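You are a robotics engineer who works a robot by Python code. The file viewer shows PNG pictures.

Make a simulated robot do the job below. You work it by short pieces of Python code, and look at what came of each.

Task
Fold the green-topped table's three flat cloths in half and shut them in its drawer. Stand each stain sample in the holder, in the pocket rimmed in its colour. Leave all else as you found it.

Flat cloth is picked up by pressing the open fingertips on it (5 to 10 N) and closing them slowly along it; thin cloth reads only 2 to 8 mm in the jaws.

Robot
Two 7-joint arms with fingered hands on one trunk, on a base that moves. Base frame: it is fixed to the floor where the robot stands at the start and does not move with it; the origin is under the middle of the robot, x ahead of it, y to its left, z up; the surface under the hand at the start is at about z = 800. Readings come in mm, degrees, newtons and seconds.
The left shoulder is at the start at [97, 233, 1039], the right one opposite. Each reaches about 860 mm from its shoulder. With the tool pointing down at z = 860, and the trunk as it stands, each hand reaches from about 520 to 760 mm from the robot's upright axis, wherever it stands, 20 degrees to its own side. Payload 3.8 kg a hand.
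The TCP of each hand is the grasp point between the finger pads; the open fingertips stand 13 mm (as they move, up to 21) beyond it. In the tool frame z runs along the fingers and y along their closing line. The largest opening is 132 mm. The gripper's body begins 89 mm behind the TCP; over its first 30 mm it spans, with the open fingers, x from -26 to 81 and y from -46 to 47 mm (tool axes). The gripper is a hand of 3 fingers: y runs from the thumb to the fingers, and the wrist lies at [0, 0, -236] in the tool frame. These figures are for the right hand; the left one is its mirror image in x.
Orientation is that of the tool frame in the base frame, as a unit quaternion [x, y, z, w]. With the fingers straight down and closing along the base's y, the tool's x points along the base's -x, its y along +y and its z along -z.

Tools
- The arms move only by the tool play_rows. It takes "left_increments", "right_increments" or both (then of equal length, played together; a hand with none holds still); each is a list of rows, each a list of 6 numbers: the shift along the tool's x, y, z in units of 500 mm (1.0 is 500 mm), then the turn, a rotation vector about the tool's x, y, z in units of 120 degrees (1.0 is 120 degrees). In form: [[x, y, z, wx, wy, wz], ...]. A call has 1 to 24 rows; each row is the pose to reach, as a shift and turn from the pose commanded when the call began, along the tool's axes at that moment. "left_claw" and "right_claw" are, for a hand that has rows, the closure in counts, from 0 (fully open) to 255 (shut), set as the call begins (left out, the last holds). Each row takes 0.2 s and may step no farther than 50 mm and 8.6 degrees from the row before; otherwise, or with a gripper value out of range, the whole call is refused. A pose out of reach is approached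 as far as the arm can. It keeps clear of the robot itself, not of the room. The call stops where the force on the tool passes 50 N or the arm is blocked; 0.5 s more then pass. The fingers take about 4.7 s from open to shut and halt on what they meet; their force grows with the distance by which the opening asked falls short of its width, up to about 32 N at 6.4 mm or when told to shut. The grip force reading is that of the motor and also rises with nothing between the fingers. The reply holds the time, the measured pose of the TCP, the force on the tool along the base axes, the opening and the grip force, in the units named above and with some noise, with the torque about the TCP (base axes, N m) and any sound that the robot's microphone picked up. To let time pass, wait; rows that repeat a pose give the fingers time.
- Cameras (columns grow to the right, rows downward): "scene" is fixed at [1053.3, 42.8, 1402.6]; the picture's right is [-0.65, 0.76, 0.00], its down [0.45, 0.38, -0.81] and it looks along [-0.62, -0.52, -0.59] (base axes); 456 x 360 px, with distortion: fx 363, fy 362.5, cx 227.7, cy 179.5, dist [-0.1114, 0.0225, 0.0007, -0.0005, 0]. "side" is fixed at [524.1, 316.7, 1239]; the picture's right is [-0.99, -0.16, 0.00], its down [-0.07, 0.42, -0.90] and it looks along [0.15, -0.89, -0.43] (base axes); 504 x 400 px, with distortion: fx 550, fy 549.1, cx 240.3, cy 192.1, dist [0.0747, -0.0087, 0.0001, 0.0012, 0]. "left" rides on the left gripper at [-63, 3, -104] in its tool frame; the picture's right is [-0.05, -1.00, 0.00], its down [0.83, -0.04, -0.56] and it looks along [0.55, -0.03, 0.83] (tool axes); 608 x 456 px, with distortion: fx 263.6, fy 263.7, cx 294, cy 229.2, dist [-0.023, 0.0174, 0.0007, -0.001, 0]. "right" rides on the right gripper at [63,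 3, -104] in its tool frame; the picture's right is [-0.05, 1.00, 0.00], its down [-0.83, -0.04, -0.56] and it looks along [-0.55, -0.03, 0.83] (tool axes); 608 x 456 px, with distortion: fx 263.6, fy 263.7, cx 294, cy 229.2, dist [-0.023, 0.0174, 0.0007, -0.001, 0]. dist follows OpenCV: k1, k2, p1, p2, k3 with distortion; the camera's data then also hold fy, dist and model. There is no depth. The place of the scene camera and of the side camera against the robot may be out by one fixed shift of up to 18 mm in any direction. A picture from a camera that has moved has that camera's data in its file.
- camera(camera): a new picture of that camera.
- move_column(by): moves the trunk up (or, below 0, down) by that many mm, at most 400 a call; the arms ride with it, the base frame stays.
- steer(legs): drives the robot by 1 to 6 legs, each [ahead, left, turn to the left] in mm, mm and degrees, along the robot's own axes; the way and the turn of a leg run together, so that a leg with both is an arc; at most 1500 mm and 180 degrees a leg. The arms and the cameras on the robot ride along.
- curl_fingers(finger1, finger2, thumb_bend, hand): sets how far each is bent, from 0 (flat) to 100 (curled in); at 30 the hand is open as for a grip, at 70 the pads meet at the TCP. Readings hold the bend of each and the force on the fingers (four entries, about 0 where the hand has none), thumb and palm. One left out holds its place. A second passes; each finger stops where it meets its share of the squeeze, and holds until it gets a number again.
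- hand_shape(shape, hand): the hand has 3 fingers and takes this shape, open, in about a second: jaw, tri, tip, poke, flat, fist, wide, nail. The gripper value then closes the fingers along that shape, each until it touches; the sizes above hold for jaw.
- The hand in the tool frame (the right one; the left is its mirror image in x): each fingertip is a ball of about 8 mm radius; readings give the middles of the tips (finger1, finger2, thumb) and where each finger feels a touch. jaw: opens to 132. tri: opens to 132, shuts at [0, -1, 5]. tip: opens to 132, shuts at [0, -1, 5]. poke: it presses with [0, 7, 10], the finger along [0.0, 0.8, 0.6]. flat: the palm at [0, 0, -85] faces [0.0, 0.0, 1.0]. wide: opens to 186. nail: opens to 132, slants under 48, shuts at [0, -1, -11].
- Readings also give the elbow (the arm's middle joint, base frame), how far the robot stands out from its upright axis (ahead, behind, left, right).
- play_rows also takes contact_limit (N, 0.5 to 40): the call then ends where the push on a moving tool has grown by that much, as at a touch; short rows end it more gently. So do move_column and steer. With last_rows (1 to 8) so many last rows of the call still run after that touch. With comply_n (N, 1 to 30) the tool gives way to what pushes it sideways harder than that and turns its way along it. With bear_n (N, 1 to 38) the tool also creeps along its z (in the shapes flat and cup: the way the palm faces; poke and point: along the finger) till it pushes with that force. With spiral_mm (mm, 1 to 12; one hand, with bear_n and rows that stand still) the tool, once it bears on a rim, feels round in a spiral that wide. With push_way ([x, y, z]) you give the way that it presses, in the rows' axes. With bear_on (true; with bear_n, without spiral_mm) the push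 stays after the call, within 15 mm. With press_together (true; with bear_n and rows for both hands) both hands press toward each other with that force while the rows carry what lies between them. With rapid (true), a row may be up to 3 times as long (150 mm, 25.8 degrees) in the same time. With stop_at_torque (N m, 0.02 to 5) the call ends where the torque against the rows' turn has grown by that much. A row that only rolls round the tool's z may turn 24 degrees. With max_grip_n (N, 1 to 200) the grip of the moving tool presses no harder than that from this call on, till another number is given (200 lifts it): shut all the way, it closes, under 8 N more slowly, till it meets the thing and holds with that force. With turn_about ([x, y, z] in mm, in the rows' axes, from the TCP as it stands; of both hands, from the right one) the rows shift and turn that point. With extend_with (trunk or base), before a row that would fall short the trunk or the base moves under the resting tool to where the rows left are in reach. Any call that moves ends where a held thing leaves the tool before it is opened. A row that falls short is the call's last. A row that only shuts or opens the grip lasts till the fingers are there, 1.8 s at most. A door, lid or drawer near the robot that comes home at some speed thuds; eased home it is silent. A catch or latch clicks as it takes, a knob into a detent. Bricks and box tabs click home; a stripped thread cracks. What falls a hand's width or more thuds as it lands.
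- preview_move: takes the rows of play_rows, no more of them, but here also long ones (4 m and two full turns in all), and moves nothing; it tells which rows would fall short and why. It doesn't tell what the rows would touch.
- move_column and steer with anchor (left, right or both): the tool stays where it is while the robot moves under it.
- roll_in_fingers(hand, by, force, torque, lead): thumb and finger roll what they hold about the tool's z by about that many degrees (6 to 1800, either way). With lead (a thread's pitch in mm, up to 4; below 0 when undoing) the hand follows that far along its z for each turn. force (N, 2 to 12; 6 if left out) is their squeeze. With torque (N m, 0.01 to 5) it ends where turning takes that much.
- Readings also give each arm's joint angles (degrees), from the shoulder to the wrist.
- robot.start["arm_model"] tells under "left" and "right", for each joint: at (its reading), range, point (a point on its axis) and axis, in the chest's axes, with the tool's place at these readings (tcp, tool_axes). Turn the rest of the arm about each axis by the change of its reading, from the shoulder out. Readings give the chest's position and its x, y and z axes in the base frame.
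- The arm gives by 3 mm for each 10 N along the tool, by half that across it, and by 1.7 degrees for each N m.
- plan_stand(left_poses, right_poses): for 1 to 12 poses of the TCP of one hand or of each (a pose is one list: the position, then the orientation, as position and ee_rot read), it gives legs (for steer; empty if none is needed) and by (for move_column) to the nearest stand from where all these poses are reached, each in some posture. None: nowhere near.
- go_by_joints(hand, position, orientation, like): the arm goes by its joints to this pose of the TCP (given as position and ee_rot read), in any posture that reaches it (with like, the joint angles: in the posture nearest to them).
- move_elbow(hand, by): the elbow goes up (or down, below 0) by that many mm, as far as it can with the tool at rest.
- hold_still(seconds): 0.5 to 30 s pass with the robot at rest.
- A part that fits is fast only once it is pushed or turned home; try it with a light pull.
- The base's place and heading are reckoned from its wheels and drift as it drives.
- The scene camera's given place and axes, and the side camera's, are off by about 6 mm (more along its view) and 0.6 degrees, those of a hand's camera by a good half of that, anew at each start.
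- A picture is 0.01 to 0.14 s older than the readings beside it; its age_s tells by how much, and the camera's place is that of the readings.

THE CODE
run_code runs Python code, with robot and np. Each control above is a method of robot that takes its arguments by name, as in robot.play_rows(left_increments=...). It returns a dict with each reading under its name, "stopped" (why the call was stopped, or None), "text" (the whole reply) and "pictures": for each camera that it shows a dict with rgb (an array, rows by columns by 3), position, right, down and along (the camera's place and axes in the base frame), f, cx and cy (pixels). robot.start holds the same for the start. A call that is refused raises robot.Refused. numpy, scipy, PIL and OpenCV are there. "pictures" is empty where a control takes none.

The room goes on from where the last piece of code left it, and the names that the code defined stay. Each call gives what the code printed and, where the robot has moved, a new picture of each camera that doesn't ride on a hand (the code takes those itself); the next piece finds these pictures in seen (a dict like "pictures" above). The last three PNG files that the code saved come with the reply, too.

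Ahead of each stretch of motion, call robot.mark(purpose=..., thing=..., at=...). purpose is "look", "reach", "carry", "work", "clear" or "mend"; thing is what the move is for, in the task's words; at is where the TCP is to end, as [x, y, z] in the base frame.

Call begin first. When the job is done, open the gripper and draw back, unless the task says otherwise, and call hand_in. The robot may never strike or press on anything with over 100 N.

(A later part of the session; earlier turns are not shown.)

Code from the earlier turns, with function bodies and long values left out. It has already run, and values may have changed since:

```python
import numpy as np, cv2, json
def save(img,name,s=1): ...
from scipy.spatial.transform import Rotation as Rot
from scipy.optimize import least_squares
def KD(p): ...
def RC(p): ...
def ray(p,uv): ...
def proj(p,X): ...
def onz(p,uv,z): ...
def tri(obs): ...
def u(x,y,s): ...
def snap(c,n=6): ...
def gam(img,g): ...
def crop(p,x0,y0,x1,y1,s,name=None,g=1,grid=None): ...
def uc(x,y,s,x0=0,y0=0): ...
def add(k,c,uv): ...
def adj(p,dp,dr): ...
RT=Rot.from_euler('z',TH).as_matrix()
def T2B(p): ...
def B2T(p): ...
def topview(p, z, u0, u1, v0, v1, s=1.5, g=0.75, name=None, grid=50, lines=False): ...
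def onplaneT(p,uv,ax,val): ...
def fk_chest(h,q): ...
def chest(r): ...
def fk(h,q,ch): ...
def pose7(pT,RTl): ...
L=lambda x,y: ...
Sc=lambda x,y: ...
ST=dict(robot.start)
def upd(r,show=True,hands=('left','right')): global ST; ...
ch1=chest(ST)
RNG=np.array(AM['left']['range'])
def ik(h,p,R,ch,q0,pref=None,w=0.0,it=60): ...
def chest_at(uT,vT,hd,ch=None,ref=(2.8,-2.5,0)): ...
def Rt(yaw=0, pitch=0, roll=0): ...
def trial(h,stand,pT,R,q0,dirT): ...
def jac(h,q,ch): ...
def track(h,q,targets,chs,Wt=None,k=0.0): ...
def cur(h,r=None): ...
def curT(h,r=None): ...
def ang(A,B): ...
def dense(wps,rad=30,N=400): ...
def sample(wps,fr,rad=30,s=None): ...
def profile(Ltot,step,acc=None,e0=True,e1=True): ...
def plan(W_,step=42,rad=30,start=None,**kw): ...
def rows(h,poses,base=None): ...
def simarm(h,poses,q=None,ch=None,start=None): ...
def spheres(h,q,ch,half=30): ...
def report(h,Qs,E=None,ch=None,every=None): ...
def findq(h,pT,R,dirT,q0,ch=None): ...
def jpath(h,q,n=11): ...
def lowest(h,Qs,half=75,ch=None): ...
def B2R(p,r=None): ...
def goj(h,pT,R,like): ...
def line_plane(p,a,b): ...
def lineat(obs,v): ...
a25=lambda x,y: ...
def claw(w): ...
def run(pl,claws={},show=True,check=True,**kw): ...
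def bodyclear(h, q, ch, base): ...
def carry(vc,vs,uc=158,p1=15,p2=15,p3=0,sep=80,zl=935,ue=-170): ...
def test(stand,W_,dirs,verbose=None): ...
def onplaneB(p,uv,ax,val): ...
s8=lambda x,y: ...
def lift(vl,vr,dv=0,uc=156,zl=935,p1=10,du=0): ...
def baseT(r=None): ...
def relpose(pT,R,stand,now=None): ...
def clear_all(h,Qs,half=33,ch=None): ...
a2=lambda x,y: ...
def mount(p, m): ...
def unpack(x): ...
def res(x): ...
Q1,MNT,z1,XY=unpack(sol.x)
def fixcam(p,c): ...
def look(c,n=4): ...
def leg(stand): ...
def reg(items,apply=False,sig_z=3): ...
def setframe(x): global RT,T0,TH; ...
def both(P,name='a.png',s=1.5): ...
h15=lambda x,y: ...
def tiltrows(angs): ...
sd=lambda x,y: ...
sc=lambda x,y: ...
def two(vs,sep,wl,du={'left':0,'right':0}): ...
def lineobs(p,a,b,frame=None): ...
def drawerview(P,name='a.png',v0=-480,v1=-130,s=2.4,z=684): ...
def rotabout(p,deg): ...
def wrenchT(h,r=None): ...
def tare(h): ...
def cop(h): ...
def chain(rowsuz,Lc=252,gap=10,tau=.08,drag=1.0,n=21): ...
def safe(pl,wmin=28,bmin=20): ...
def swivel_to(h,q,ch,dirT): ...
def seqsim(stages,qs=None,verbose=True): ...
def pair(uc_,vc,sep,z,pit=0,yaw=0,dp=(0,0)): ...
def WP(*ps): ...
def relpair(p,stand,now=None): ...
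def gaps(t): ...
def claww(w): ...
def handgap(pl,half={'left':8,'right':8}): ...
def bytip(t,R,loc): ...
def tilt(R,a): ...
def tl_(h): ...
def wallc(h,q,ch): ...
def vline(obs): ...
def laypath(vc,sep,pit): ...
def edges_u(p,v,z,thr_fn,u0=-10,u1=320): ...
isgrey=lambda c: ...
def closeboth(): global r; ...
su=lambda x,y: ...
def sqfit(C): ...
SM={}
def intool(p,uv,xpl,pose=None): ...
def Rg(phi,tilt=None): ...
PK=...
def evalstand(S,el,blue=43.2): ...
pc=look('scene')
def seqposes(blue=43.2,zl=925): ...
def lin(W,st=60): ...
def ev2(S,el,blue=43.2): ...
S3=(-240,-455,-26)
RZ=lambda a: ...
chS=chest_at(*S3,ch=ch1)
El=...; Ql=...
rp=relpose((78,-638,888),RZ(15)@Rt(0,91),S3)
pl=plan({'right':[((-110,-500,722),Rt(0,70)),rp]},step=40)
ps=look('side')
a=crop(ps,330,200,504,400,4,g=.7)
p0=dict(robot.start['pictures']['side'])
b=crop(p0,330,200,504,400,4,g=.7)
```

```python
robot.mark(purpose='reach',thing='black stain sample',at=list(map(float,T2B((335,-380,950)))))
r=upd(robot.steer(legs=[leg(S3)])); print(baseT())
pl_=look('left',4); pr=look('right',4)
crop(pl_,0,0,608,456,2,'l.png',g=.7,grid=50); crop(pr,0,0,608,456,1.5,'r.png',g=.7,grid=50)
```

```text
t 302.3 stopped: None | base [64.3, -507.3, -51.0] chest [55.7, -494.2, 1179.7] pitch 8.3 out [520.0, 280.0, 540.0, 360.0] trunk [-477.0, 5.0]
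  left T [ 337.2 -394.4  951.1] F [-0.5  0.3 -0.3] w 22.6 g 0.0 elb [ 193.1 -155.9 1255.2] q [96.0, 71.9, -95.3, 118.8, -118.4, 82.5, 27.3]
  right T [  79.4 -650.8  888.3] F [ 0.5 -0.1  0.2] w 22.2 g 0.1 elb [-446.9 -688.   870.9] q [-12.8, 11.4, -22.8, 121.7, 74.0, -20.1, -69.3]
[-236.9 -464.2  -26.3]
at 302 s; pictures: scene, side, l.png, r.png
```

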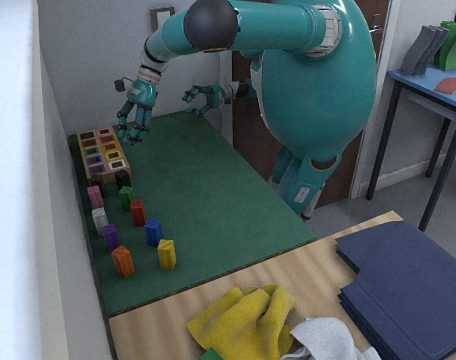

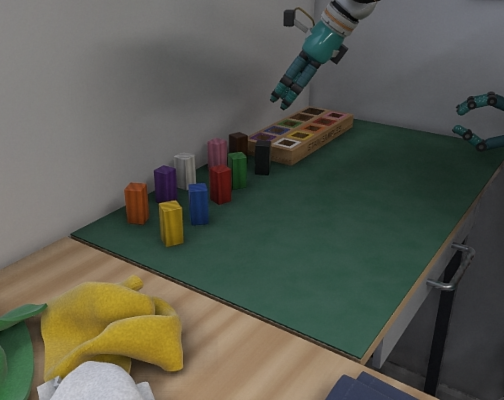

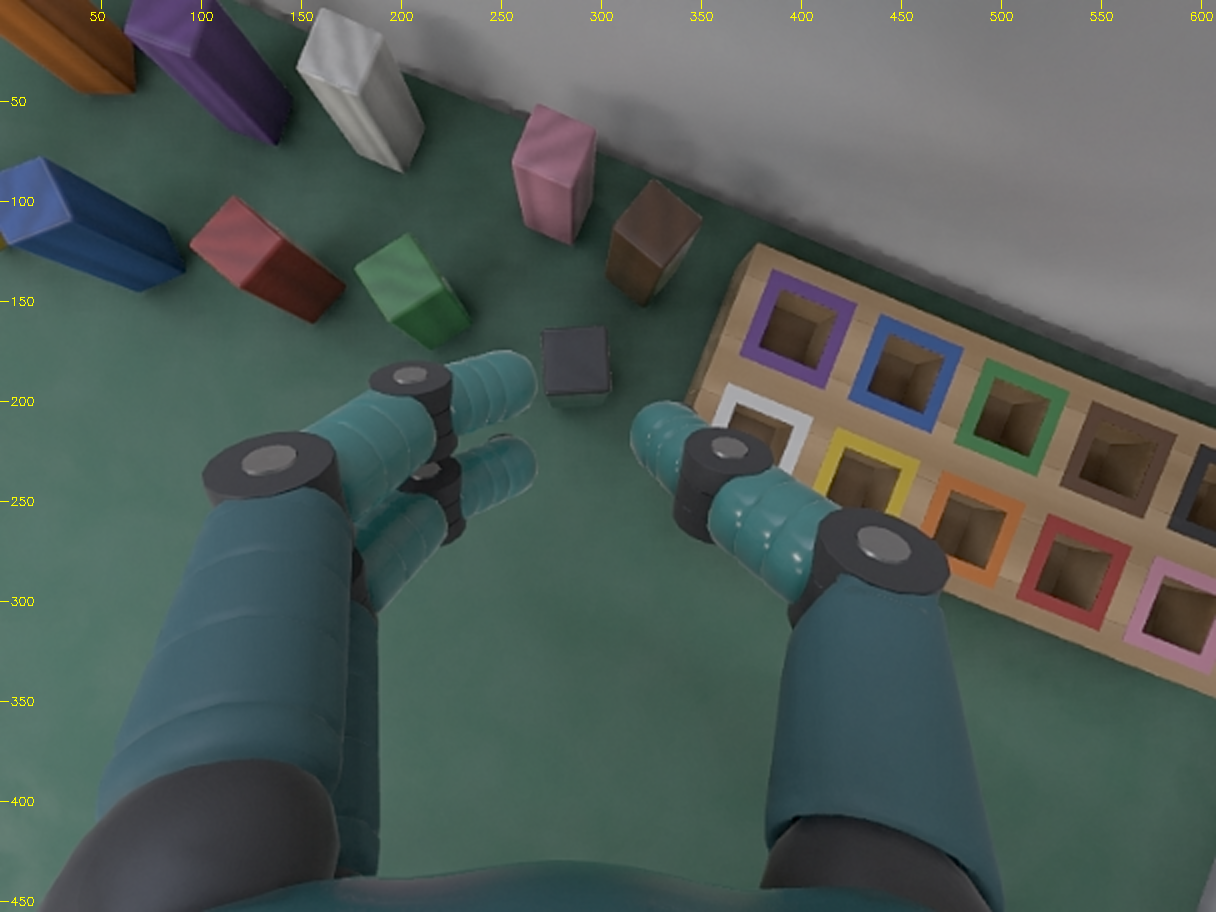

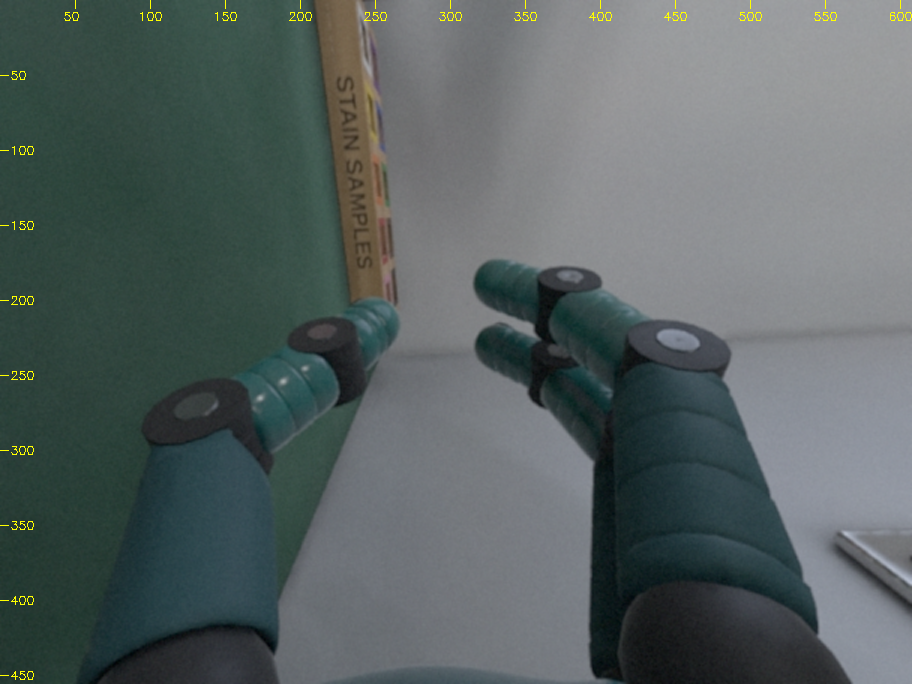

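```python
PL0=look('left',8)
def ovl(im,pts,u1,v1,s,col=(255,0,0)):
    P=np.array([[(v1-p[1])*s,(u1-p[0])*s] for p in pts]); cv2.polylines(im,[np.round(P*16).astype(np.int32)],True,col,1,cv2.LINE_AA,4)
def sq(u,v,yaw,a):
    M=RZ(yaw)[:2,:2]; return [np.array([u,v])+M@np.array(c)*a/2 for c in((1,1),(1,-1),(-1,-1),(-1,1))]
im=topview(PL0,859,300,480,-420,-100,s=4,g=.65,grid=20)
for k in SM: ovl(im,sq(*SM[k],27),480,-100,4)
save(im,'a.png')
im=topview(PL0,829.5,320,470,-730,-410,s=4,g=.65,grid=20)
for k in PK: ovl(im,sq(*PK[k],-1,30),470,-410,4)
save(im,'b.png')
print(B2T(PL0['position']),RT.T@PL0['along'],MNT)
```

```text
[ 332.4 -394.5 1073.3] [-0. -0. -1.] {'left': array([ 1.1,  0.4, -1.2,  0.1, -0. , -0.2]), 'right': array([ 0.1, -0.1,  0.9,  0.1,  0.3,  0.1])}
at 302 s; pictures: a.png, b.png
```

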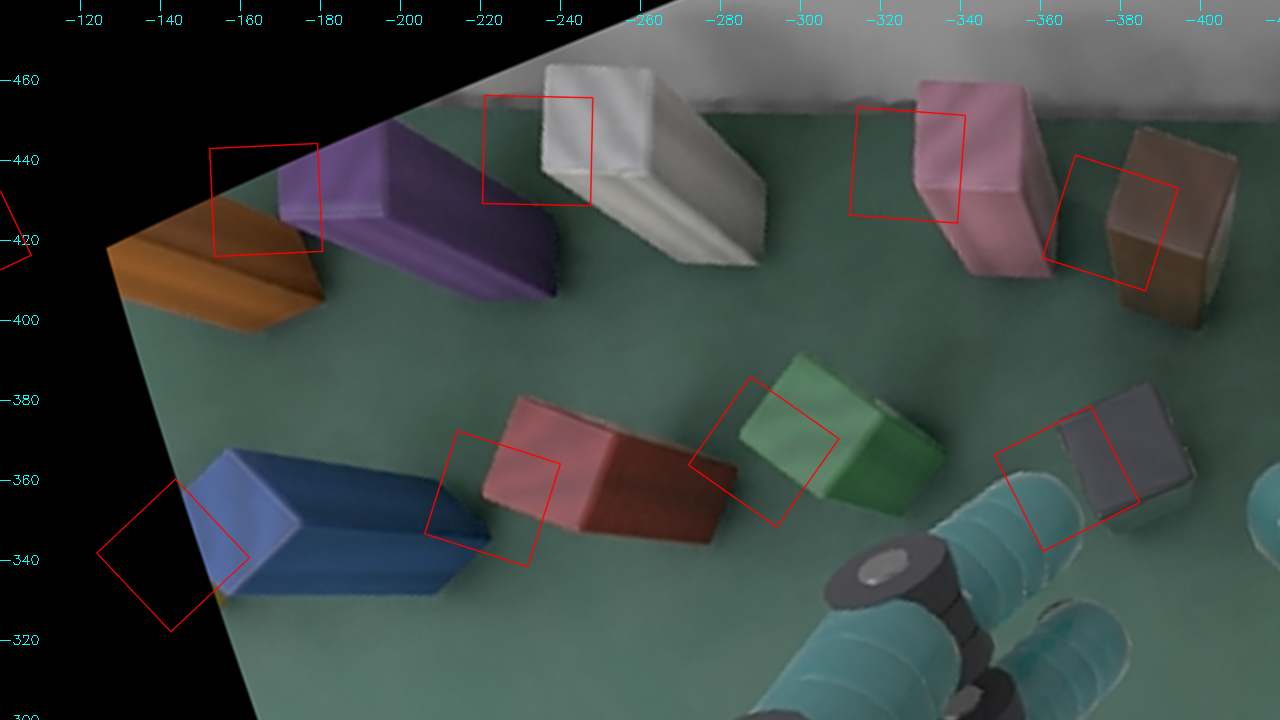

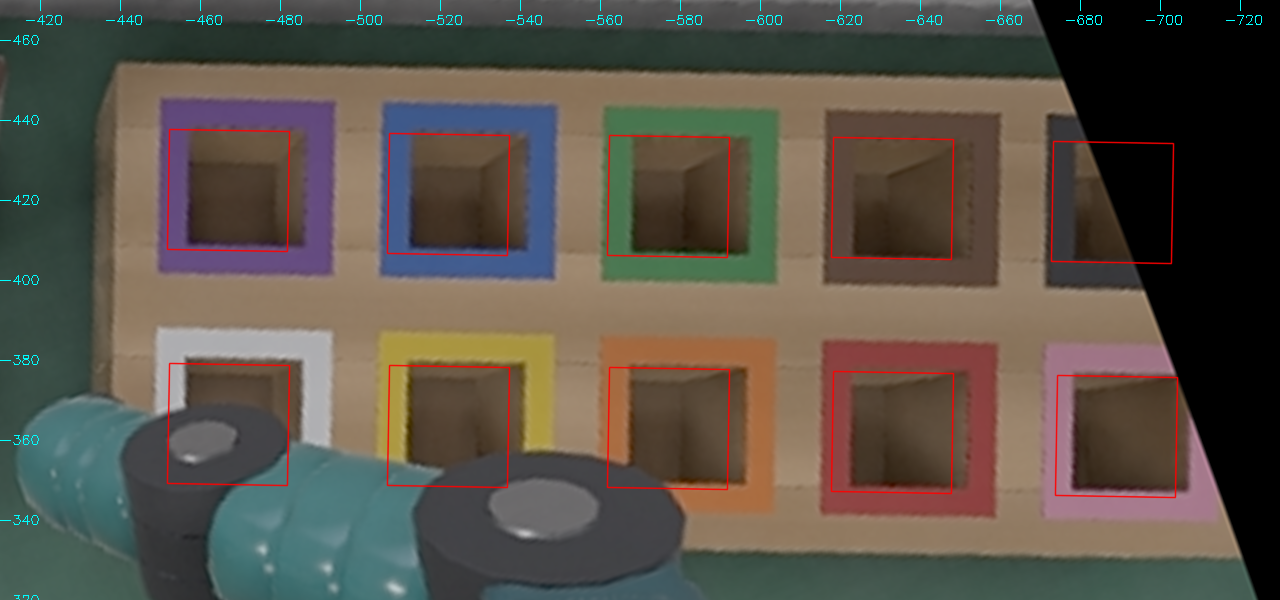

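```python
from scipy.ndimage import map_coordinates, gaussian_filter, gaussian_filter1d
from scipy.spatial import ConvexHull
def projT(p,X): return proj(p,T2B(np.asarray(X,float)))
def feat(p):
    if '_f' not in p: p['_f']=np.sqrt(np.clip(p['rgb'].astype(np.float32),0,255))*16
    return p['_f']
def edgefind(p,uv,nrm,rng,tw=1.0):
    F=feat(p); t=np.arange(-rng-2,rng+2.01,.25); tan=np.c_[-nrm[:,1],nrm[:,0]]
    prof=0
    for o in(-tw,0,tw):
        P=uv[:,None]+nrm[:,None]*t[None,:,None]+tan[:,None]*o
        prof=prof+np.stack([map_coordinates(F[...,c],[P[...,1],P[...,0]],order=1,mode='nearest') for c in range(3)],-1)/3
    g=gaussian_filter1d(prof,2.5,axis=1,order=1,mode='nearest')*4
    m=g.mean(-1,keepdims=True); G=np.sqrt((m[...,0])**2+4*((g-m)**2).sum(-1))
    G2=G*np.exp(-.5*(t/(rng*1.2))**2); G2[:,np.abs(t)>rng]=0
    i=G2.argmax(1); out=[]
    for j,k in enumerate(i):
        for _ in range(4):
            if k+1<len(t)-1 and G[j,k+1]>G[j,k]: k+=1
            elif k>1 and G[j,k-1]>G[j,k]: k-=1
        a,b,c=G[j,k-1:k+2]; d=.5*(a-c)/(a-2*b+c) if a-2*b+c<0 else 0
        out.append((t[k]+.25*np.clip(d,-1,1),b))
    o=np.array(out); return uv+nrm*o[:,:1],o[:,1]
def efit(p,model,x0,sig,rngs=(5,3,2,1.5),mask=None,gmin=3.):
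    """model(x)->(points T,tangents T); sig: prior sigmas"""
    x=np.array(x0,float); x0=x.copy(); sig=np.array(sig,float)
    for rg in rngs:
        P,Tn=model(x,None); sel=model(x,'sel'); P,Tn=P[sel],Tn[sel]; idx=np.where(sel)[0]
        uv=projT(p,P); d=projT(p,P+Tn*.5)-uv; d/=np.linalg.norm(d,axis=1,keepdims=True); n=np.c_[-d[:,1],d[:,0]]
        H,W=p['rgb'].shape[:2]; ok=(uv[:,0]>4)&(uv[:,0]<W-5)&(uv[:,1]>4)&(uv[:,1]<H-5)
        if mask is not None: ok[ok]&=~mask[uv[ok,1].round().astype(int),uv[ok,0].round().astype(int)]
        idx,uv,n=idx[ok],uv[ok],n[ok]
        e,g=edgefind(p,uv,n,rg); k=g>gmin; idx,e,n,g=idx[k],e[k],n[k],g[k]; w=np.minimum(g/10,1)
        f=lambda y:np.r_[((projT(p,model(y,None)[0][idx])-e)*n).sum(1)*w/.35,(y-x0)/sig]
        s=least_squares(f,x,loss='cauchy'); x=s.x
    res=s.fun[:len(idx)]*.35/w
    return x,dict(n=len(idx),mad=float(np.median(np.abs(res))),inl=float((np.abs(res)<.7).mean()),e=e)
TS=np.linspace(.16,.84,9)
def segs(E): 
    E=np.array(E); P=E[:,0,None]+(E[:,1]-E[:,0])[:,None]*TS[None,:,None]; Tn=np.repeat(((E[:,1]-E[:,0])/np.linalg.norm(E[:,1]-E[:,0],axis=1,keepdims=True))[:,None],len(TS),1)
    return P.reshape(-1,3),Tn.reshape(-1,3)
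CS=np.array([(1,1),(1,-1),(-1,-1),(-1,1)],float)
def boxv(c,R,a,h): return np.array([c+R@np.r_[s*a/2,0] for s in CS]+[c+R@np.r_[s*a/2,-h] for s in CS])
def boxmodel(p,toponly=False):
    cam=B2T(p['position'])
    def m(x,mode):   # x: u,v,ztop,yaw,a,h,tilt_u,tilt_v
        R=Rot.from_rotvec([x[7],-x[6],0],degrees=True).as_matrix()@RZ(x[3]); V=boxv(x[:3],R,x[4],x[5])
        E=[(V[i],V[(i+1)%4]) for i in range(4)]+[(V[4+i],V[4+(i+1)%4]) for i in range(4)]+[(V[i],V[4+i]) for i in range(4)]
        if mode is None: return segs(E)
        cen=V.mean(0); fv=[]
        for i in range(4):
            mid=(V[i]+V[(i+1)%4]+V[4+i]+V[4+(i+1)%4])/4; nn=(mid-cen)/np.linalg.norm(mid-cen); fv.append(nn@(cam-mid)/np.linalg.norm(cam-mid))
        vis=[f>.03 for f in fv]; gz=[0<f<=.03 for f in fv]
        s=[True]*4+[vis[i] and not toponly for i in range(4)]+[(vis[i]!=vis[i-1]) and not toponly for i in range(4)]
        return np.repeat(s,len(TS))
    return m
def fingermask(p,grow=3):
    c=cv2.GaussianBlur(p['rgb'].astype(np.float32),(0,0),1); r,g,b=c[...,0],c[...,1],c[...,2]
    m=((b>1.25*r+2)&(g>1.25*r)&(b>.9*g)&(b<1.3*g)).astype(np.uint8); m=cv2.morphologyEx(m,cv2.MORPH_OPEN,np.ones((4,4),np.uint8))
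    m=cv2.morphologyEx(m,cv2.MORPH_CLOSE,cv2.getStructuringElement(cv2.MORPH_ELLIPSE,(25,25)))
    return cv2.dilate(m,np.ones((2*grow+1,)*2,np.uint8))>0
def drawbox(im,p,x,s,x0=0,y0=0,col=(255,255,0)):
    m=boxmodel(p); P,_=m(np.array(x,float),None); sel=m(np.array(x,float),'sel')
    for q in projT(p,P[sel]): cv2.circle(im,(int((q[0]-x0+.5)*s*16),int((q[1]-y0+.5)*s*16)),16,col,-1,cv2.LINE_AA,4)
mk=fingermask(PL0); FB={}
im=crop(PL0,0,0,400,230,3.2,g=.65)
for k in ['black','brown','pink','green','red','white','blue','purple']:
    s=SM[k]; x,inf=efit(PL0,boxmodel(PL0),[s[0]+7.3,s[1]-15.3,859,s[2],26.7,60,0,0],[3,3,3,6,1,.01,.001,.001],mask=mk,rngs=(3,2,1.5)); FB[k]=x
    print(k,x[:6].round(1),'d',(x[:2]-s[:2]).round(1),inf['n'],round(inf['mad'],2),round(inf['inl'],2)); drawbox(im,PL0,x,3.2)
save(im,'a.png'); save(np.where(mk[...,None],255,gam(PL0['rgb'],.7)),'b.png')
```

```text
black [ 367.5 -381.   858.9   27.4   26.7   60. ] d [  7.  -14.4] 54 0.33 0.78
brown [ 432.4 -393.   858.1  -18.    27.3   60. ] d [  8.  -15.6] 72 0.13 0.93
pink [ 446.5 -341.9  858.3   -2.7   26.9   60. ] d [  7.7 -15.2] 72 0.09 0.99
green [ 373.2 -303.9  862.3  -34.7   25.9   60. ] d [  6.1 -13.1] 63 0.3 0.86
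red [ 363.3 -238.7  862.   -19.9   25.7   60. ] d [  7.8 -15.7] 72 0.24 0.79
white [ 451.4 -247.5  856.6   -3.1   27.2   60. ] d [  8.9 -13.2] 71 0.13 0.97
blue [ 349.7 -156.2  858.1   45.2   26.4   60. ] d [  8.5 -13. ] 59 0.14 1.0
purple [ 439.3 -180.9  857.5    1.7   26.5   60. ] d [  9.2 -14.5] 56 0.1 0.93
at 302 s; pictures: a.png, b.png
```

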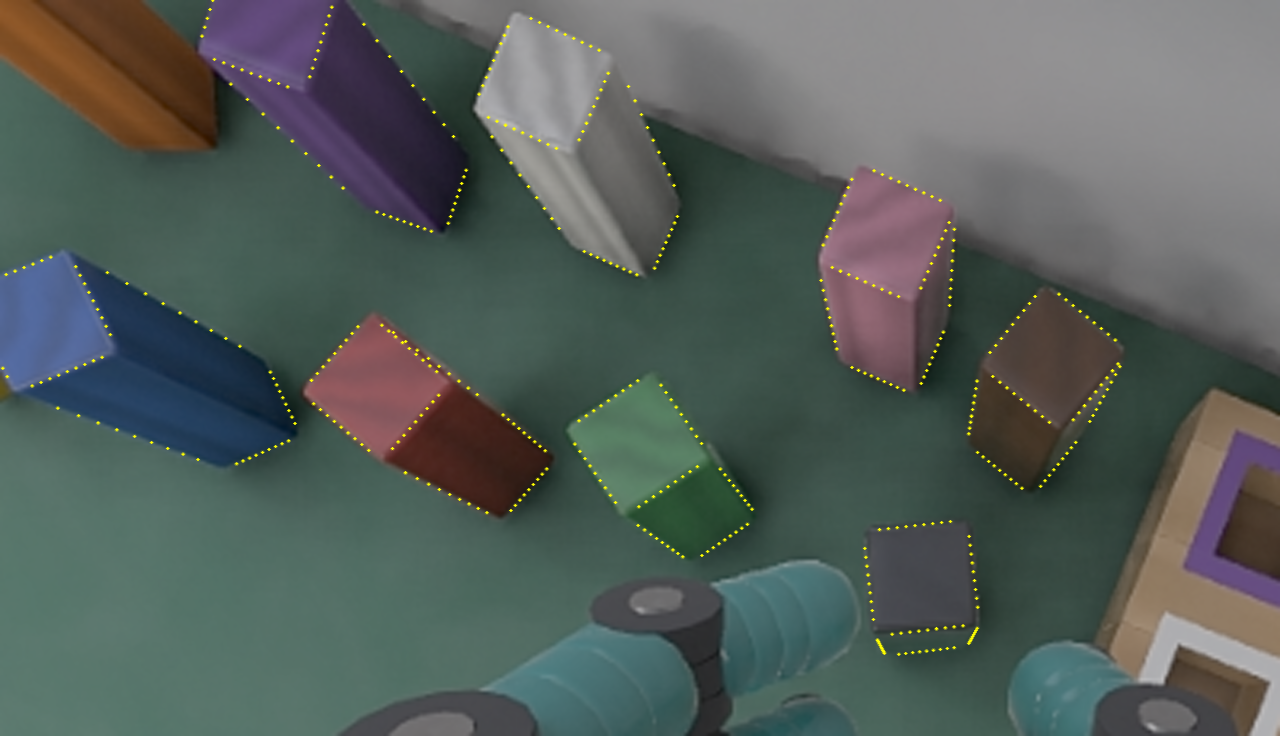

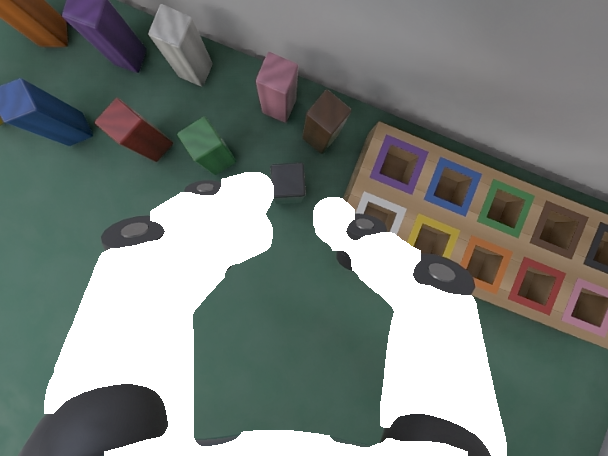

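```python
GRID={'white':(0,0),'yellow':(0,1),'orange':(0,2),'red':(0,3),'pink':(0,4),'purple':(1,0),'blue':(1,1),'green':(1,2),'brown':(1,3),'black':(1,4)}
def pkc(x,k):
    i,j=GRID[k]; return np.array(x[:3])+RZ(x[3])@np.array([(i-.5)*x[4],-(j-2)*x[5],0])
def holdermodel(keys,inner=True):
    def m(x,mode):  # u,v,z,yaw,pitch_u,pitch_v,outer,inner
        E=[]
        for k in keys:
            for a in((x[6],x[7]) if inner else (x[6],)):
                V=boxv(pkc(x,k),RZ(x[3]),a,0); E+=[(V[i],V[(i+1)%4]) for i in range(4)]
        return segs(E) if mode is None else np.ones(len(E)*len(TS),bool)
    return m
def drawm(im,p,m,x,s,x0=0,y0=0,col=(255,255,0)):
    P,_=m(np.array(x,float),None); sel=m(np.array(x,float),'sel')
    for q in projT(p,P[sel]): cv2.circle(im,(int((q[0]-x0+.5)*s*16),int((q[1]-y0+.5)*s*16)),14,col,-1,cv2.LINE_AA,4)
mk=fingermask(PL0,8)
hm=holdermodel(list(GRID))
HX,inf=efit(PL0,hm,[393,-582,829.5,-1,57.5,55.4,43.6,29.3],[3,3,.01,2,2,2,2,2],mask=mk,rngs=(3,2,1.5))
print(HX.round(2).tolist(),inf['n'],inf['mad'],inf['inl'])
for k in GRID: print(k,pkc(HX,k).round(1))
im=crop(PL0,330,110,608,360,4,g=.65); drawm(im,PL0,hm,HX,4,330,110); save(im,'a.png')
mk=fingermask(PL0)
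for k in FB:
    x,inf=efit(PL0,boxmodel(PL0),[*FB[k][:2],858.5,FB[k][3],26.6,60,0,0],[3,3,.01,6,.01,.01,.001,.001],mask=mk,rngs=(2,1.5)); FB[k]=x
    print(k,x[:4].round(1),'d',(x[:2]-SM[k][:2]).round(1),inf['n'],round(inf['mad'],2),round(inf['inl'],2))
print(ST['left_fingertips'],ST['left_width'])
```

```text
[392.7, -582.09, 829.5, -0.98, 57.53, 55.48, 43.62, 29.15] 586 0.11474127270508032 0.9744027303754266
white [ 365.8 -470.7  829.5]
yellow [ 364.9 -526.1  829.5]
orange [ 363.9 -581.6  829.5]
red [ 363.  -637.1  829.5]
pink [ 362.  -692.5  829.5]
purple [ 423.4 -471.6  829.5]
blue [ 422.4 -527.1  829.5]
green [ 421.5 -582.6  829.5]
brown [ 420.5 -638.1  829.5]
black [ 419.6 -693.5  829.5]
black [ 367.7 -380.8  858.5   27. ] d [  7.3 -14.2] 55 0.28 0.87
brown [ 431.9 -393.   858.5  -19.3] d [  7.6 -15.6] 72 0.23 0.78
pink [ 446.3 -342.   858.5   -3.5] d [  7.5 -15.2] 72 0.15 0.99
green [ 373.9 -302.4  858.5  -35.1] d [  6.7 -11.6] 63 0.35 0.87
red [ 363.9 -236.2  858.5  -19. ] d [  8.5 -13.2] 72 0.4 0.74
white [ 450.4 -248.7  858.5   -2.6] d [  7.9 -14.4] 72 0.15 0.92
blue [ 349.6 -156.5  858.5   45.2] d [  8.4 -13.3] 58 0.19 1.0
purple [ 438.9 -181.8  858.5    1.6] d [  8.8 -15.4] 56 0.16 0.93
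[[-11.7, 18.6, 4.9], [12.2, 20.1, 4.6], [0.9, -20.1, 3.2]] 22.6
at 302 s; pictures: a.png
```

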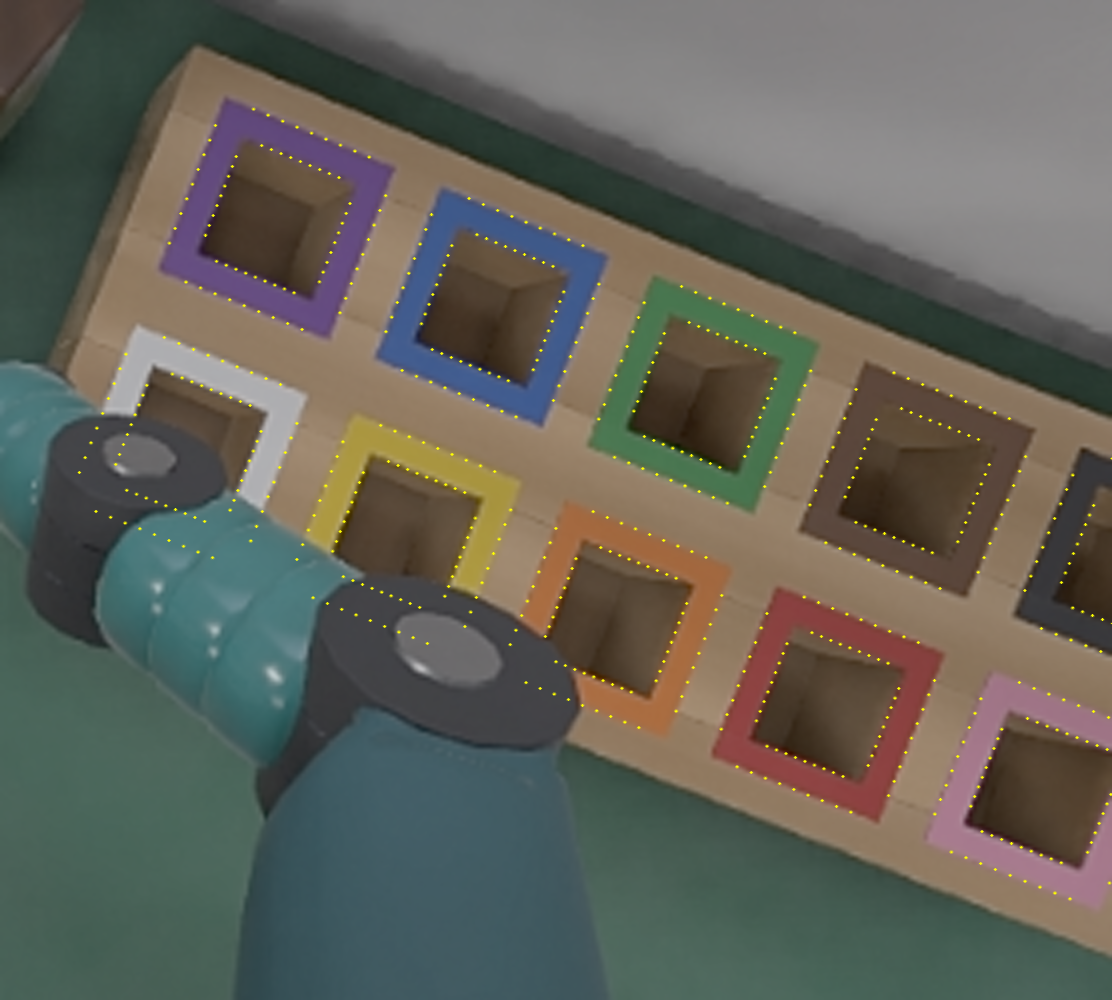

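```python
SB={k:np.array([FB[k][0],FB[k][1],FB[k][3]]) for k in FB}
SB['green'][:2]=(373.6,-303.6); SB['red'][:2]=(363.5,-237.5)
for k in('orange','yellow'): SB[k]=np.array([SM[k][0]+8.5,SM[k][1]-14.3,SM[k][2]])
ZG=850.
def gpose(k,z=None):
    u,v,ph=SB[k]; c=np.array([u,v,0])+RZ(ph)@np.array([-2.1,.3,0]); c[2]=ZG if z is None else z
    return c,Rg(ph)
k='black'
pl=plan({'left':[gpose(k,895),gpose(k)]},step=26,rad=15,acc=9)
Qs,E=simarm('left',pl['left']); report('left',Qs,E)
robot.mark(purpose='reach',thing='black stain sample',at=list(map(float,T2B(gpose(k)[0]))))
r=run(pl,{'left':40},check=False)
def tips(p,im,s,x0,y0):
    pT,R=curT('left')
    for t in ST['left_fingertips']:
        X=pT+R@np.array(t); q=projT(p,X[None])[0]; rad=263.6*8/np.linalg.norm(T2B(X)-p['position'])
        cv2.circle(im,(int((q[0]-x0+.5)*s*16),int((q[1]-y0+.5)*s*16)),int(rad*s*16),(255,0,0),1,cv2.LINE_AA,4)
P1=look('left',6)
x,inf=efit(P1,boxmodel(P1),[*SB[k][:2],858.5,SB[k][2],26.6,60,0,0],[3,3,5,6,.01,.01,.001,.001],mask=fingermask(P1),rngs=(5,3,2,1.5))
print(x[:4].round(2),inf['n'],inf['mad'],inf['inl'],ST['left_fingertips'])
im=crop(P1,190,130,400,300,5,g=.6); drawbox(im,P1,x,5,190,130); tips(P1,im,5,190,130); save(im,'a.png'); crop(P1,0,0,608,456,1.5,'l.png',g=.7)
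```

```text
left n 7 walls {'right': (310, 'fore', 6), 'back': (90, 'fing', 4)} min joint margin [ 75.  76.  48.  26.  39.  33. 137.] err 0.0 max dq 4 end q [  86.   63.  -99.  105. -125.   77.   35.] elbow [ 208. -185. 1198.]
t 304.6 stopped: None | base [63.4, -509.5, -51.5] chest [56.4, -495.8, 1179.9] pitch 8.3 out [550.0, 280.0, 520.0, 360.0] trunk [-477.0, 5.0]
  left T [ 366.1 -381.5  849.9] F [ 0.1 -0.  -0.3] w 40.2 g 0.1 elb [ 208.1 -183.1 1195.1] q [85.0, 63.5, -97.8, 105.3, -125.5, 77.8, 34.8]
[ 367.7 -380.9  859.1   24.3] 36 0.1311174348994985 1.0 [[-11.3, 28.0, 4.9], [12.0, 29.3, 5.2], [-0.5, -29.0, 4.1]]
at 305 s; pictures: scene, side, a.png, l.png
```

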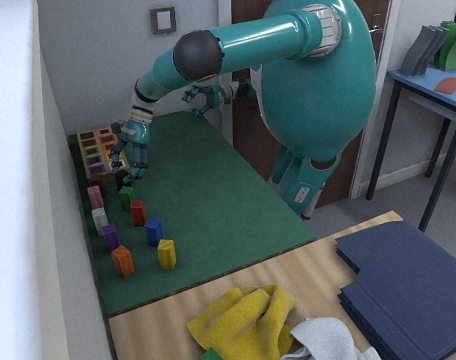

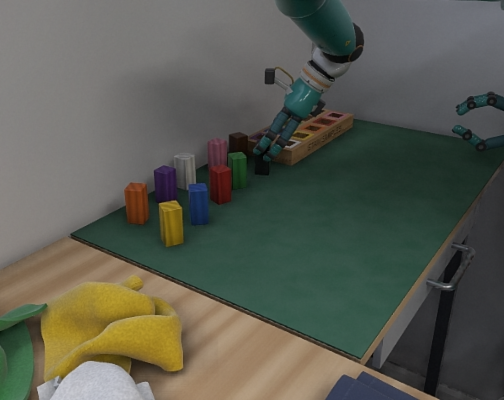

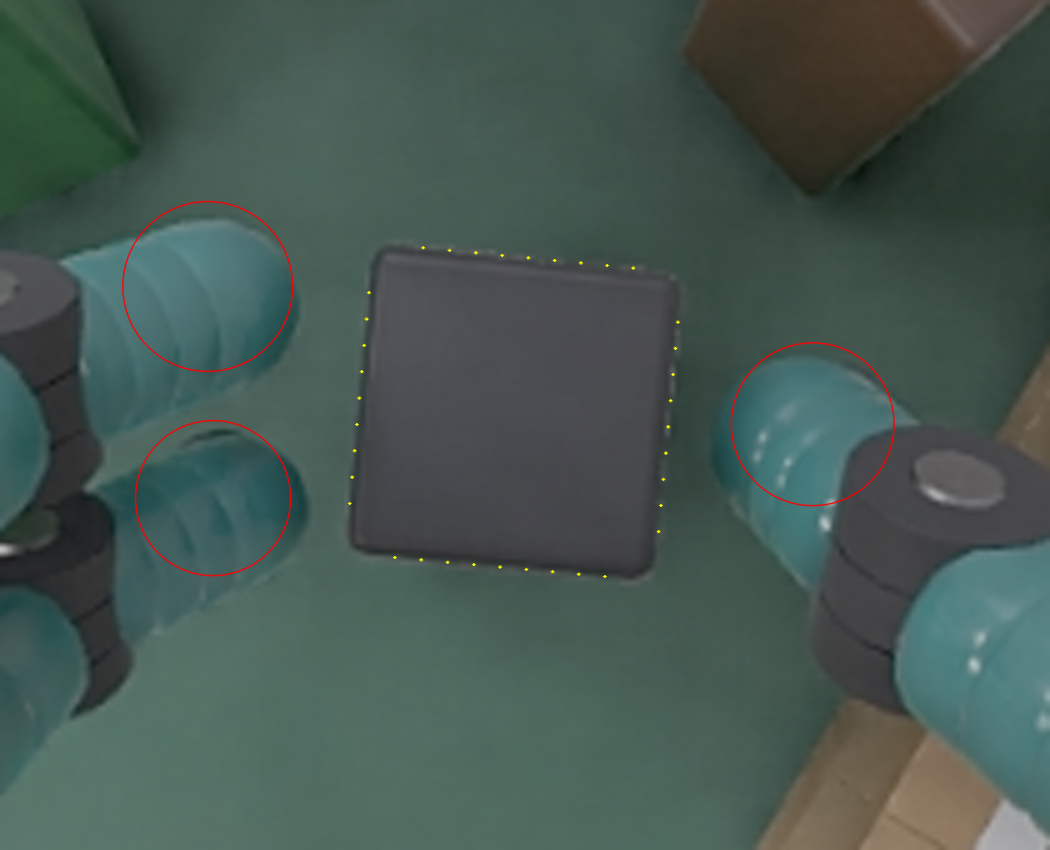

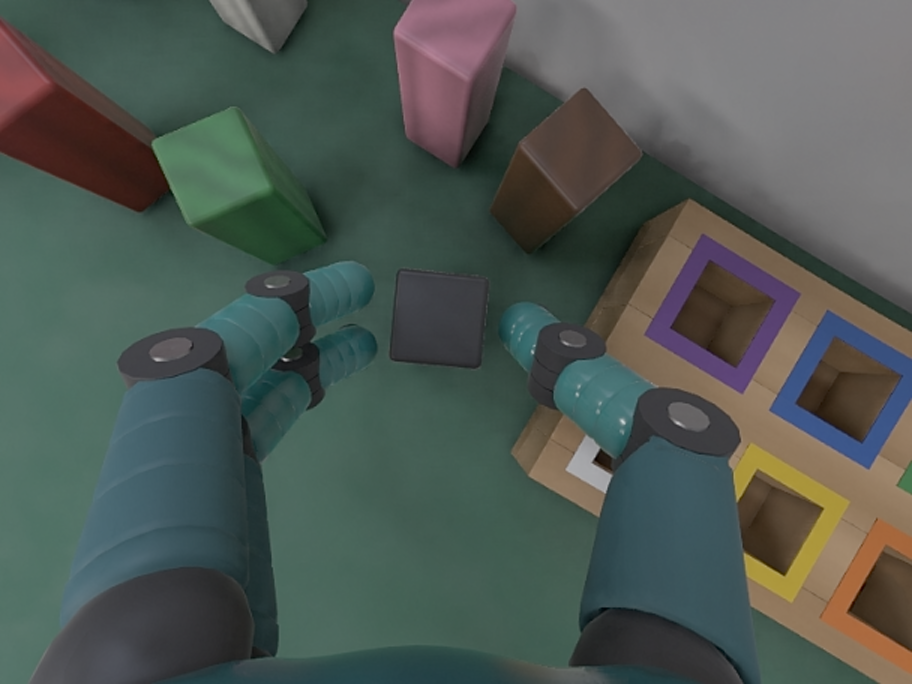

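```python
def gpose(k,z=None):
    u,v,ph=SB[k]; c=np.array([u,v,0])+RZ(ph)@np.array([-1.0,0.0,0]); c[2]=ZG if z is None else z
    return c,Rg(ph)
SB['black']=np.array([x[0],x[1],x[3]])
robot.mark(purpose='reach',thing='black stain sample',at=list(map(float,T2B(gpose('black')[0]))))
r=run({'left':[gpose('black')]*4},{'left':0},check=False,max_grip_n=12)
print(ST['left_fingertips'],[ (k,v) for k,v in ST.items() if 'force' in k and k.startswith('left')])
P2=look('left',6)
x2,inf=efit(P2,boxmodel(P2),[x[0],x[1],859,x[3],26.6,60,0,0],[3,3,5,6,.01,.01,.001,.001],mask=fingermask(P2,2),rngs=(5,3,2,1.5))
print(x2[:4].round(2),inf['n'],inf['mad'],inf['inl'])
im=crop(P2,190,130,400,300,5,g=.6); drawbox(im,P2,x2,5,190,130); save(im,'a.png')
```

```text
t 305.9 stopped: None | base [63.4, -509.5, -51.5] chest [56.3, -495.6, 1180.2] pitch 8.2 out [550.0, 280.0, 530.0, 360.0] trunk [-477.0, 5.0]
  left T [ 366.3 -381.6  849.6] F [-0.1 -0.  -0.2] w 25.0 g 12.5 elb [ 206.8 -180.5 1199.9] q [85.7, 64.2, -99.4, 106.2, -126.3, 75.6, 34.2]
   left_touch [[-11.4, 14.5, 5.4], [12.1, 13.8, 4.8], [-0.3, -13.2, 3.9]]
[[-11.7, 20.0, 4.5], [12.2, 19.5, 5.1], [-0.2, -19.8, 3.8]] [('left_wrist_force', [-0.1, 0.0, -0.2]), ('left_mean force', [-0.32, 0.01, -0.06]), ('left_grasp_force', 12.5), ('left_finger forces', [5.4, 5.4, 0.1, 0.0, 10.9, 0.0])]
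[ 367.2 -381.1  859.1   24.4] 20 0.15234547745005117 0.95
at 306 s; pictures: scene, side, a.png
```

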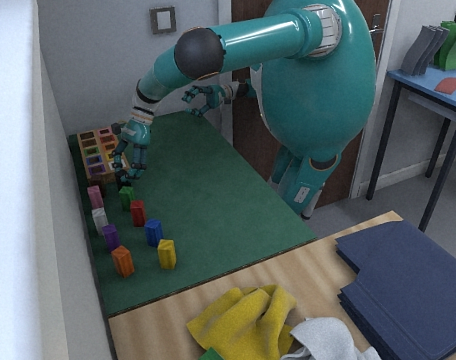

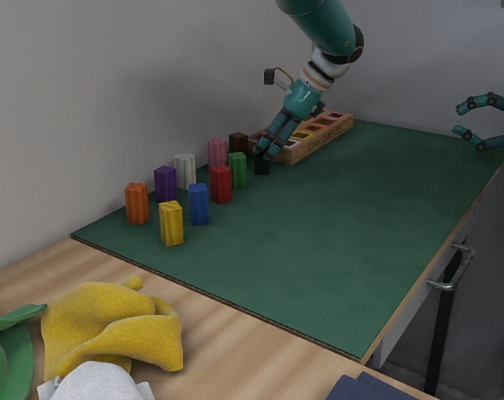

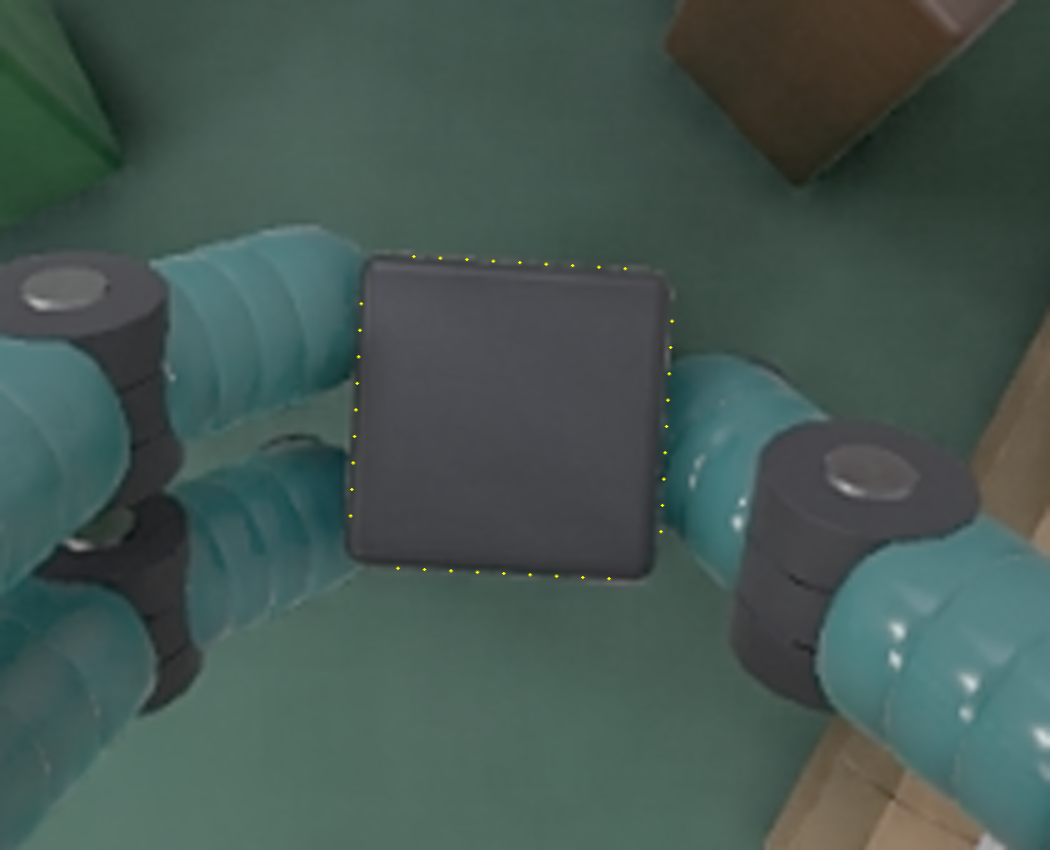

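```python
def hold_from(x):
    pT,R=curT0('left'); return R.T@(np.array(x[:3])-pT), R.T@RZ(x[3])
def curT0(h):
    return B2T(ST[h+'_position']), RT.T@Rot.from_quat(ST[h+'_ee_rot']).as_matrix()
HB=hold_from(x2); print(HB[0],Rot.from_matrix(Rg(0)@HB[1]).as_rotvec(degrees=True))
def ppose(k,zb,hx=None,hb=None):
    """tool pose that puts the held block upright with its bottom at zb over pocket k"""
    hx=HX if hx is None else hx; hb=HB if hb is None else hb
    c=pkc(hx,k); R=RZ(hx[3])@hb[1].T
    return np.array([c[0],c[1],zb+60.5])-R@hb[0], R
k='black'; g=gpose(k,908)
pl=plan({'left':[g,ppose(k,858),ppose(k,837)]},step=40,rad=22,acc=12)
if safe(pl):
    robot.mark(purpose='carry',thing='black stain sample',at=list(map(float,T2B(ppose(k,807)[0]))))
    r=run(pl,check=False)
    P3=look('left',6); crop(P3,0,0,608,456,2,'l.png',g=.7,grid=50)
```

```text
[-6.1 -0.  -7.4] [ 0.1 -0.1 -0.4]
left n 13 walls {'right': (33, 'fing', 12), 'back': (41, 'fing', 12)} min joint margin [ 74.  42.  48.  35.  39.  36. 138.] err 0.0 max dq 10 end q [  94.   19.  -92.   47. -114.   66.   -7.] elbow [ 172. -429. 1165.]
   body 216
safe
t 309.0 stopped: None | base [63.4, -509.5, -51.5] chest [56.4, -495.7, 1180.0] pitch 8.3 out [720.0, 280.0, 310.0, 360.0] trunk [-477.0, 5.0]
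  left T [ 417.3 -693.4  889.2] F [ 0.   0.2 -0.7] w 24.6 g 11.7 elb [ 173.3 -426.  1165. ] q [94.1, 19.7, -91.5, 48.2, -114.7, 66.3, -6.2]
   left_touch [[-11.3, 14.4, 5.0], [12.8, 14.3, 5.0], [-0.2, -13.7, 4.2]]
at 309 s; pictures: scene, side, l.png
```

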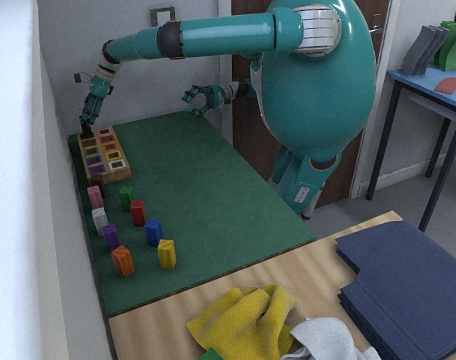

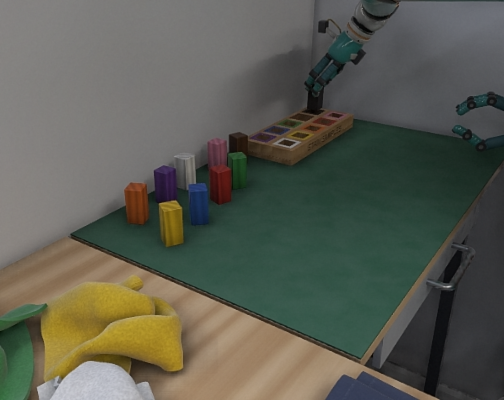

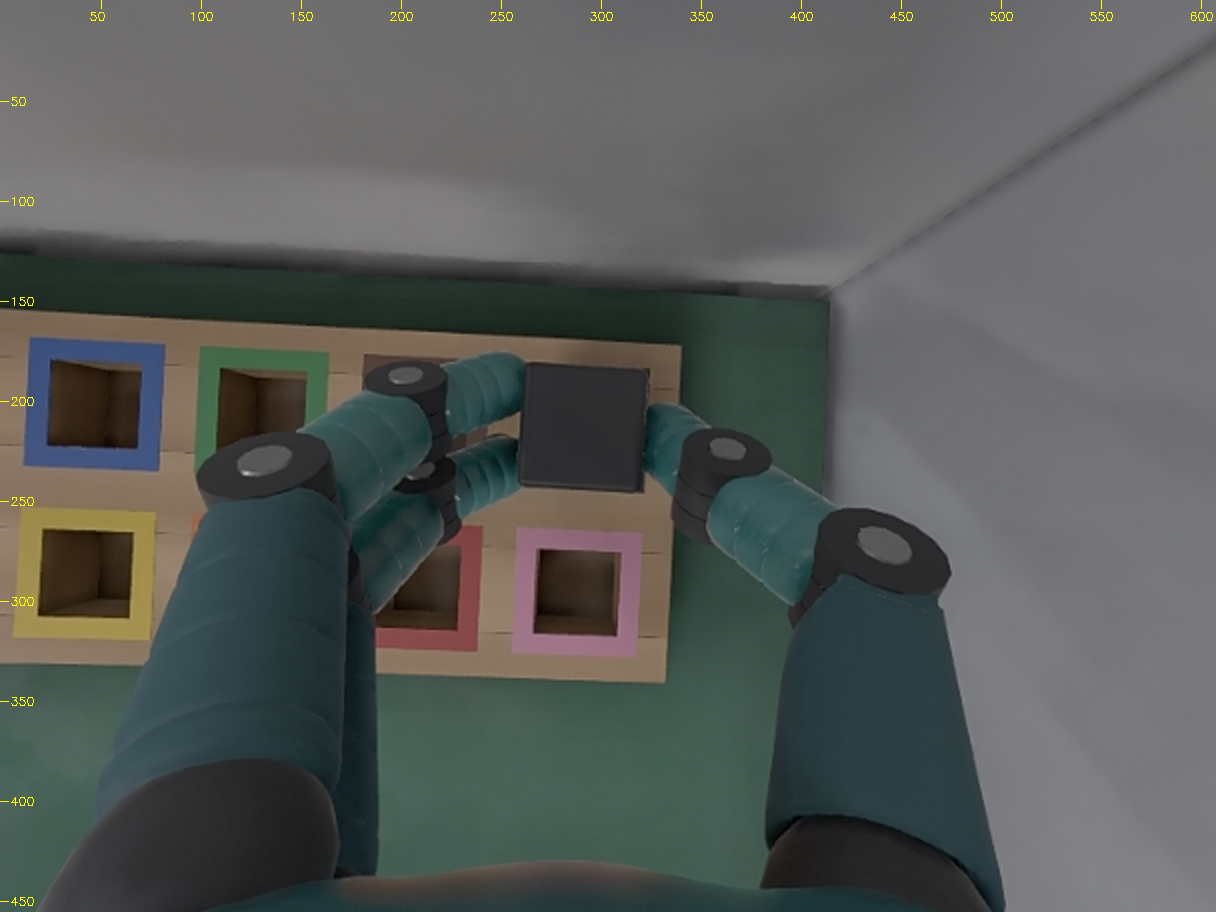

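```python
GM=np.zeros((456,608),np.uint8)
for poly in ([(264,172),(235,172),(215,177),(182,178),(150,210),(96,225),(94,262),(45,400),(10,456),(195,456),(192,310),(232,268),(262,250)],
             [(322,197),(345,197),(360,209),(388,220),(415,248),(470,258),(479,290),(506,456),(378,456),(392,310),(350,274),(332,262),(322,240)],
             [(150,425),(450,425),(450,456),(150,456)]):
    cv2.fillPoly(GM,[np.array(poly,np.int32)],1)
GMF=GM>0
GB=GM.copy(); cv2.fillPoly(GB,[np.array([(256,175),(330,178),(327,252),(253,249)],np.int32)],1); GMB=GB>0
FILLED=[]
def blockmask(p,keys,hx,zt=868):
    m=np.zeros((456,608),np.uint8)
    for k in keys:
        V=boxv(np.r_[pkc(hx,k)[:2],zt],RZ(hx[3]),31,zt-hx[2]); uv=projT(p,V)
        if np.abs(uv).max()<2000: cv2.fillConvexPoly(m,cv2.convexHull(uv.round().astype(np.int32)),1)
    return cv2.dilate(m,np.ones((5,5),np.uint8))>0
def fitholder(p,hx,mask=GMB,show=None,rngs=(6,3,2,1.5)):
    cam=B2T(p['position']); keys=[k for k in GRID if np.linalg.norm(pkc(hx,k)[:2]-cam[:2])<200]
    hm=holdermodel(keys); mk=mask|blockmask(p,FILLED,hx)
    x,inf=efit(p,hm,hx,[4,4,4,2,.01,.01,.3,.3],mask=mk,rngs=rngs)
    print('holder',x.round(2).tolist(),'n',inf['n'],'mad %.2f inl %.2f'%(inf['mad'],inf['inl']))
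    if show:
        im=crop(p,0,60,608,400,2,g=.65)
        for q in inf['e']: cv2.circle(im,(int((q[0]+.5)*2*16),int((q[1]-60+.5)*2*16)),14,(255,255,0),-1,cv2.LINE_AA,4)
        save(im,show)
    return x
def fitheld(p,hb):
    pT,R=curT0('left'); c=pT+R@hb[0]; yaw=Rot.from_matrix(R@hb[1]).as_euler('xyz',degrees=True)[2]
    x,inf=efit(p,boxmodel(p,True),[*c,yaw,26.6,60,0,0],[2,2,2,3,.01,.01,.001,.001],rngs=(2.5,1.5),gmin=1.5)
    print('held: expected',c.round(2).tolist(),round(yaw,2),'seen',x[:4].round(2).tolist(),'n',inf['n'],'mad %.2f inl %.2f'%(inf['mad'],inf['inl'])); return x
H3=fitholder(P3,HX,show='a.png'); xb=fitheld(P3,HB)
pT,R=curT0('left'); print('pocket',pkc(H3,'black').round(2).tolist(),'bottom',(pT+R@(HB[0]+HB[1]@[0,0,-60.5])).round(2).tolist(),Rot.from_matrix(R@HB[1]).as_euler('xyz',degrees=True))
save(np.hstack([crop(P2,240,160,345,265,6,g=.5),crop(P3,240,160,345,265,6,g=.5)]),'b.png')
ps=look('side',8); crop(ps,270,55,370,145,9,'c.png',g=.6,grid=10)
```

```text
holder [395.27, -583.92, 828.24, -0.96, 57.53, 55.48, 43.73, 29.26] n 294 mad 0.18 inl 0.98
held: expected [418.34, -693.39, 898.74] -1.36 seen [418.21, -693.49, 899.18, -1.67] n 36 mad 0.15 inl 0.94
pocket [422.18, -695.35, 828.24] bottom [418.75, -693.29, 838.24] [ 0.1 -0.4 -1.4]
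at 309 s; pictures: a.png, b.png, c.png
```

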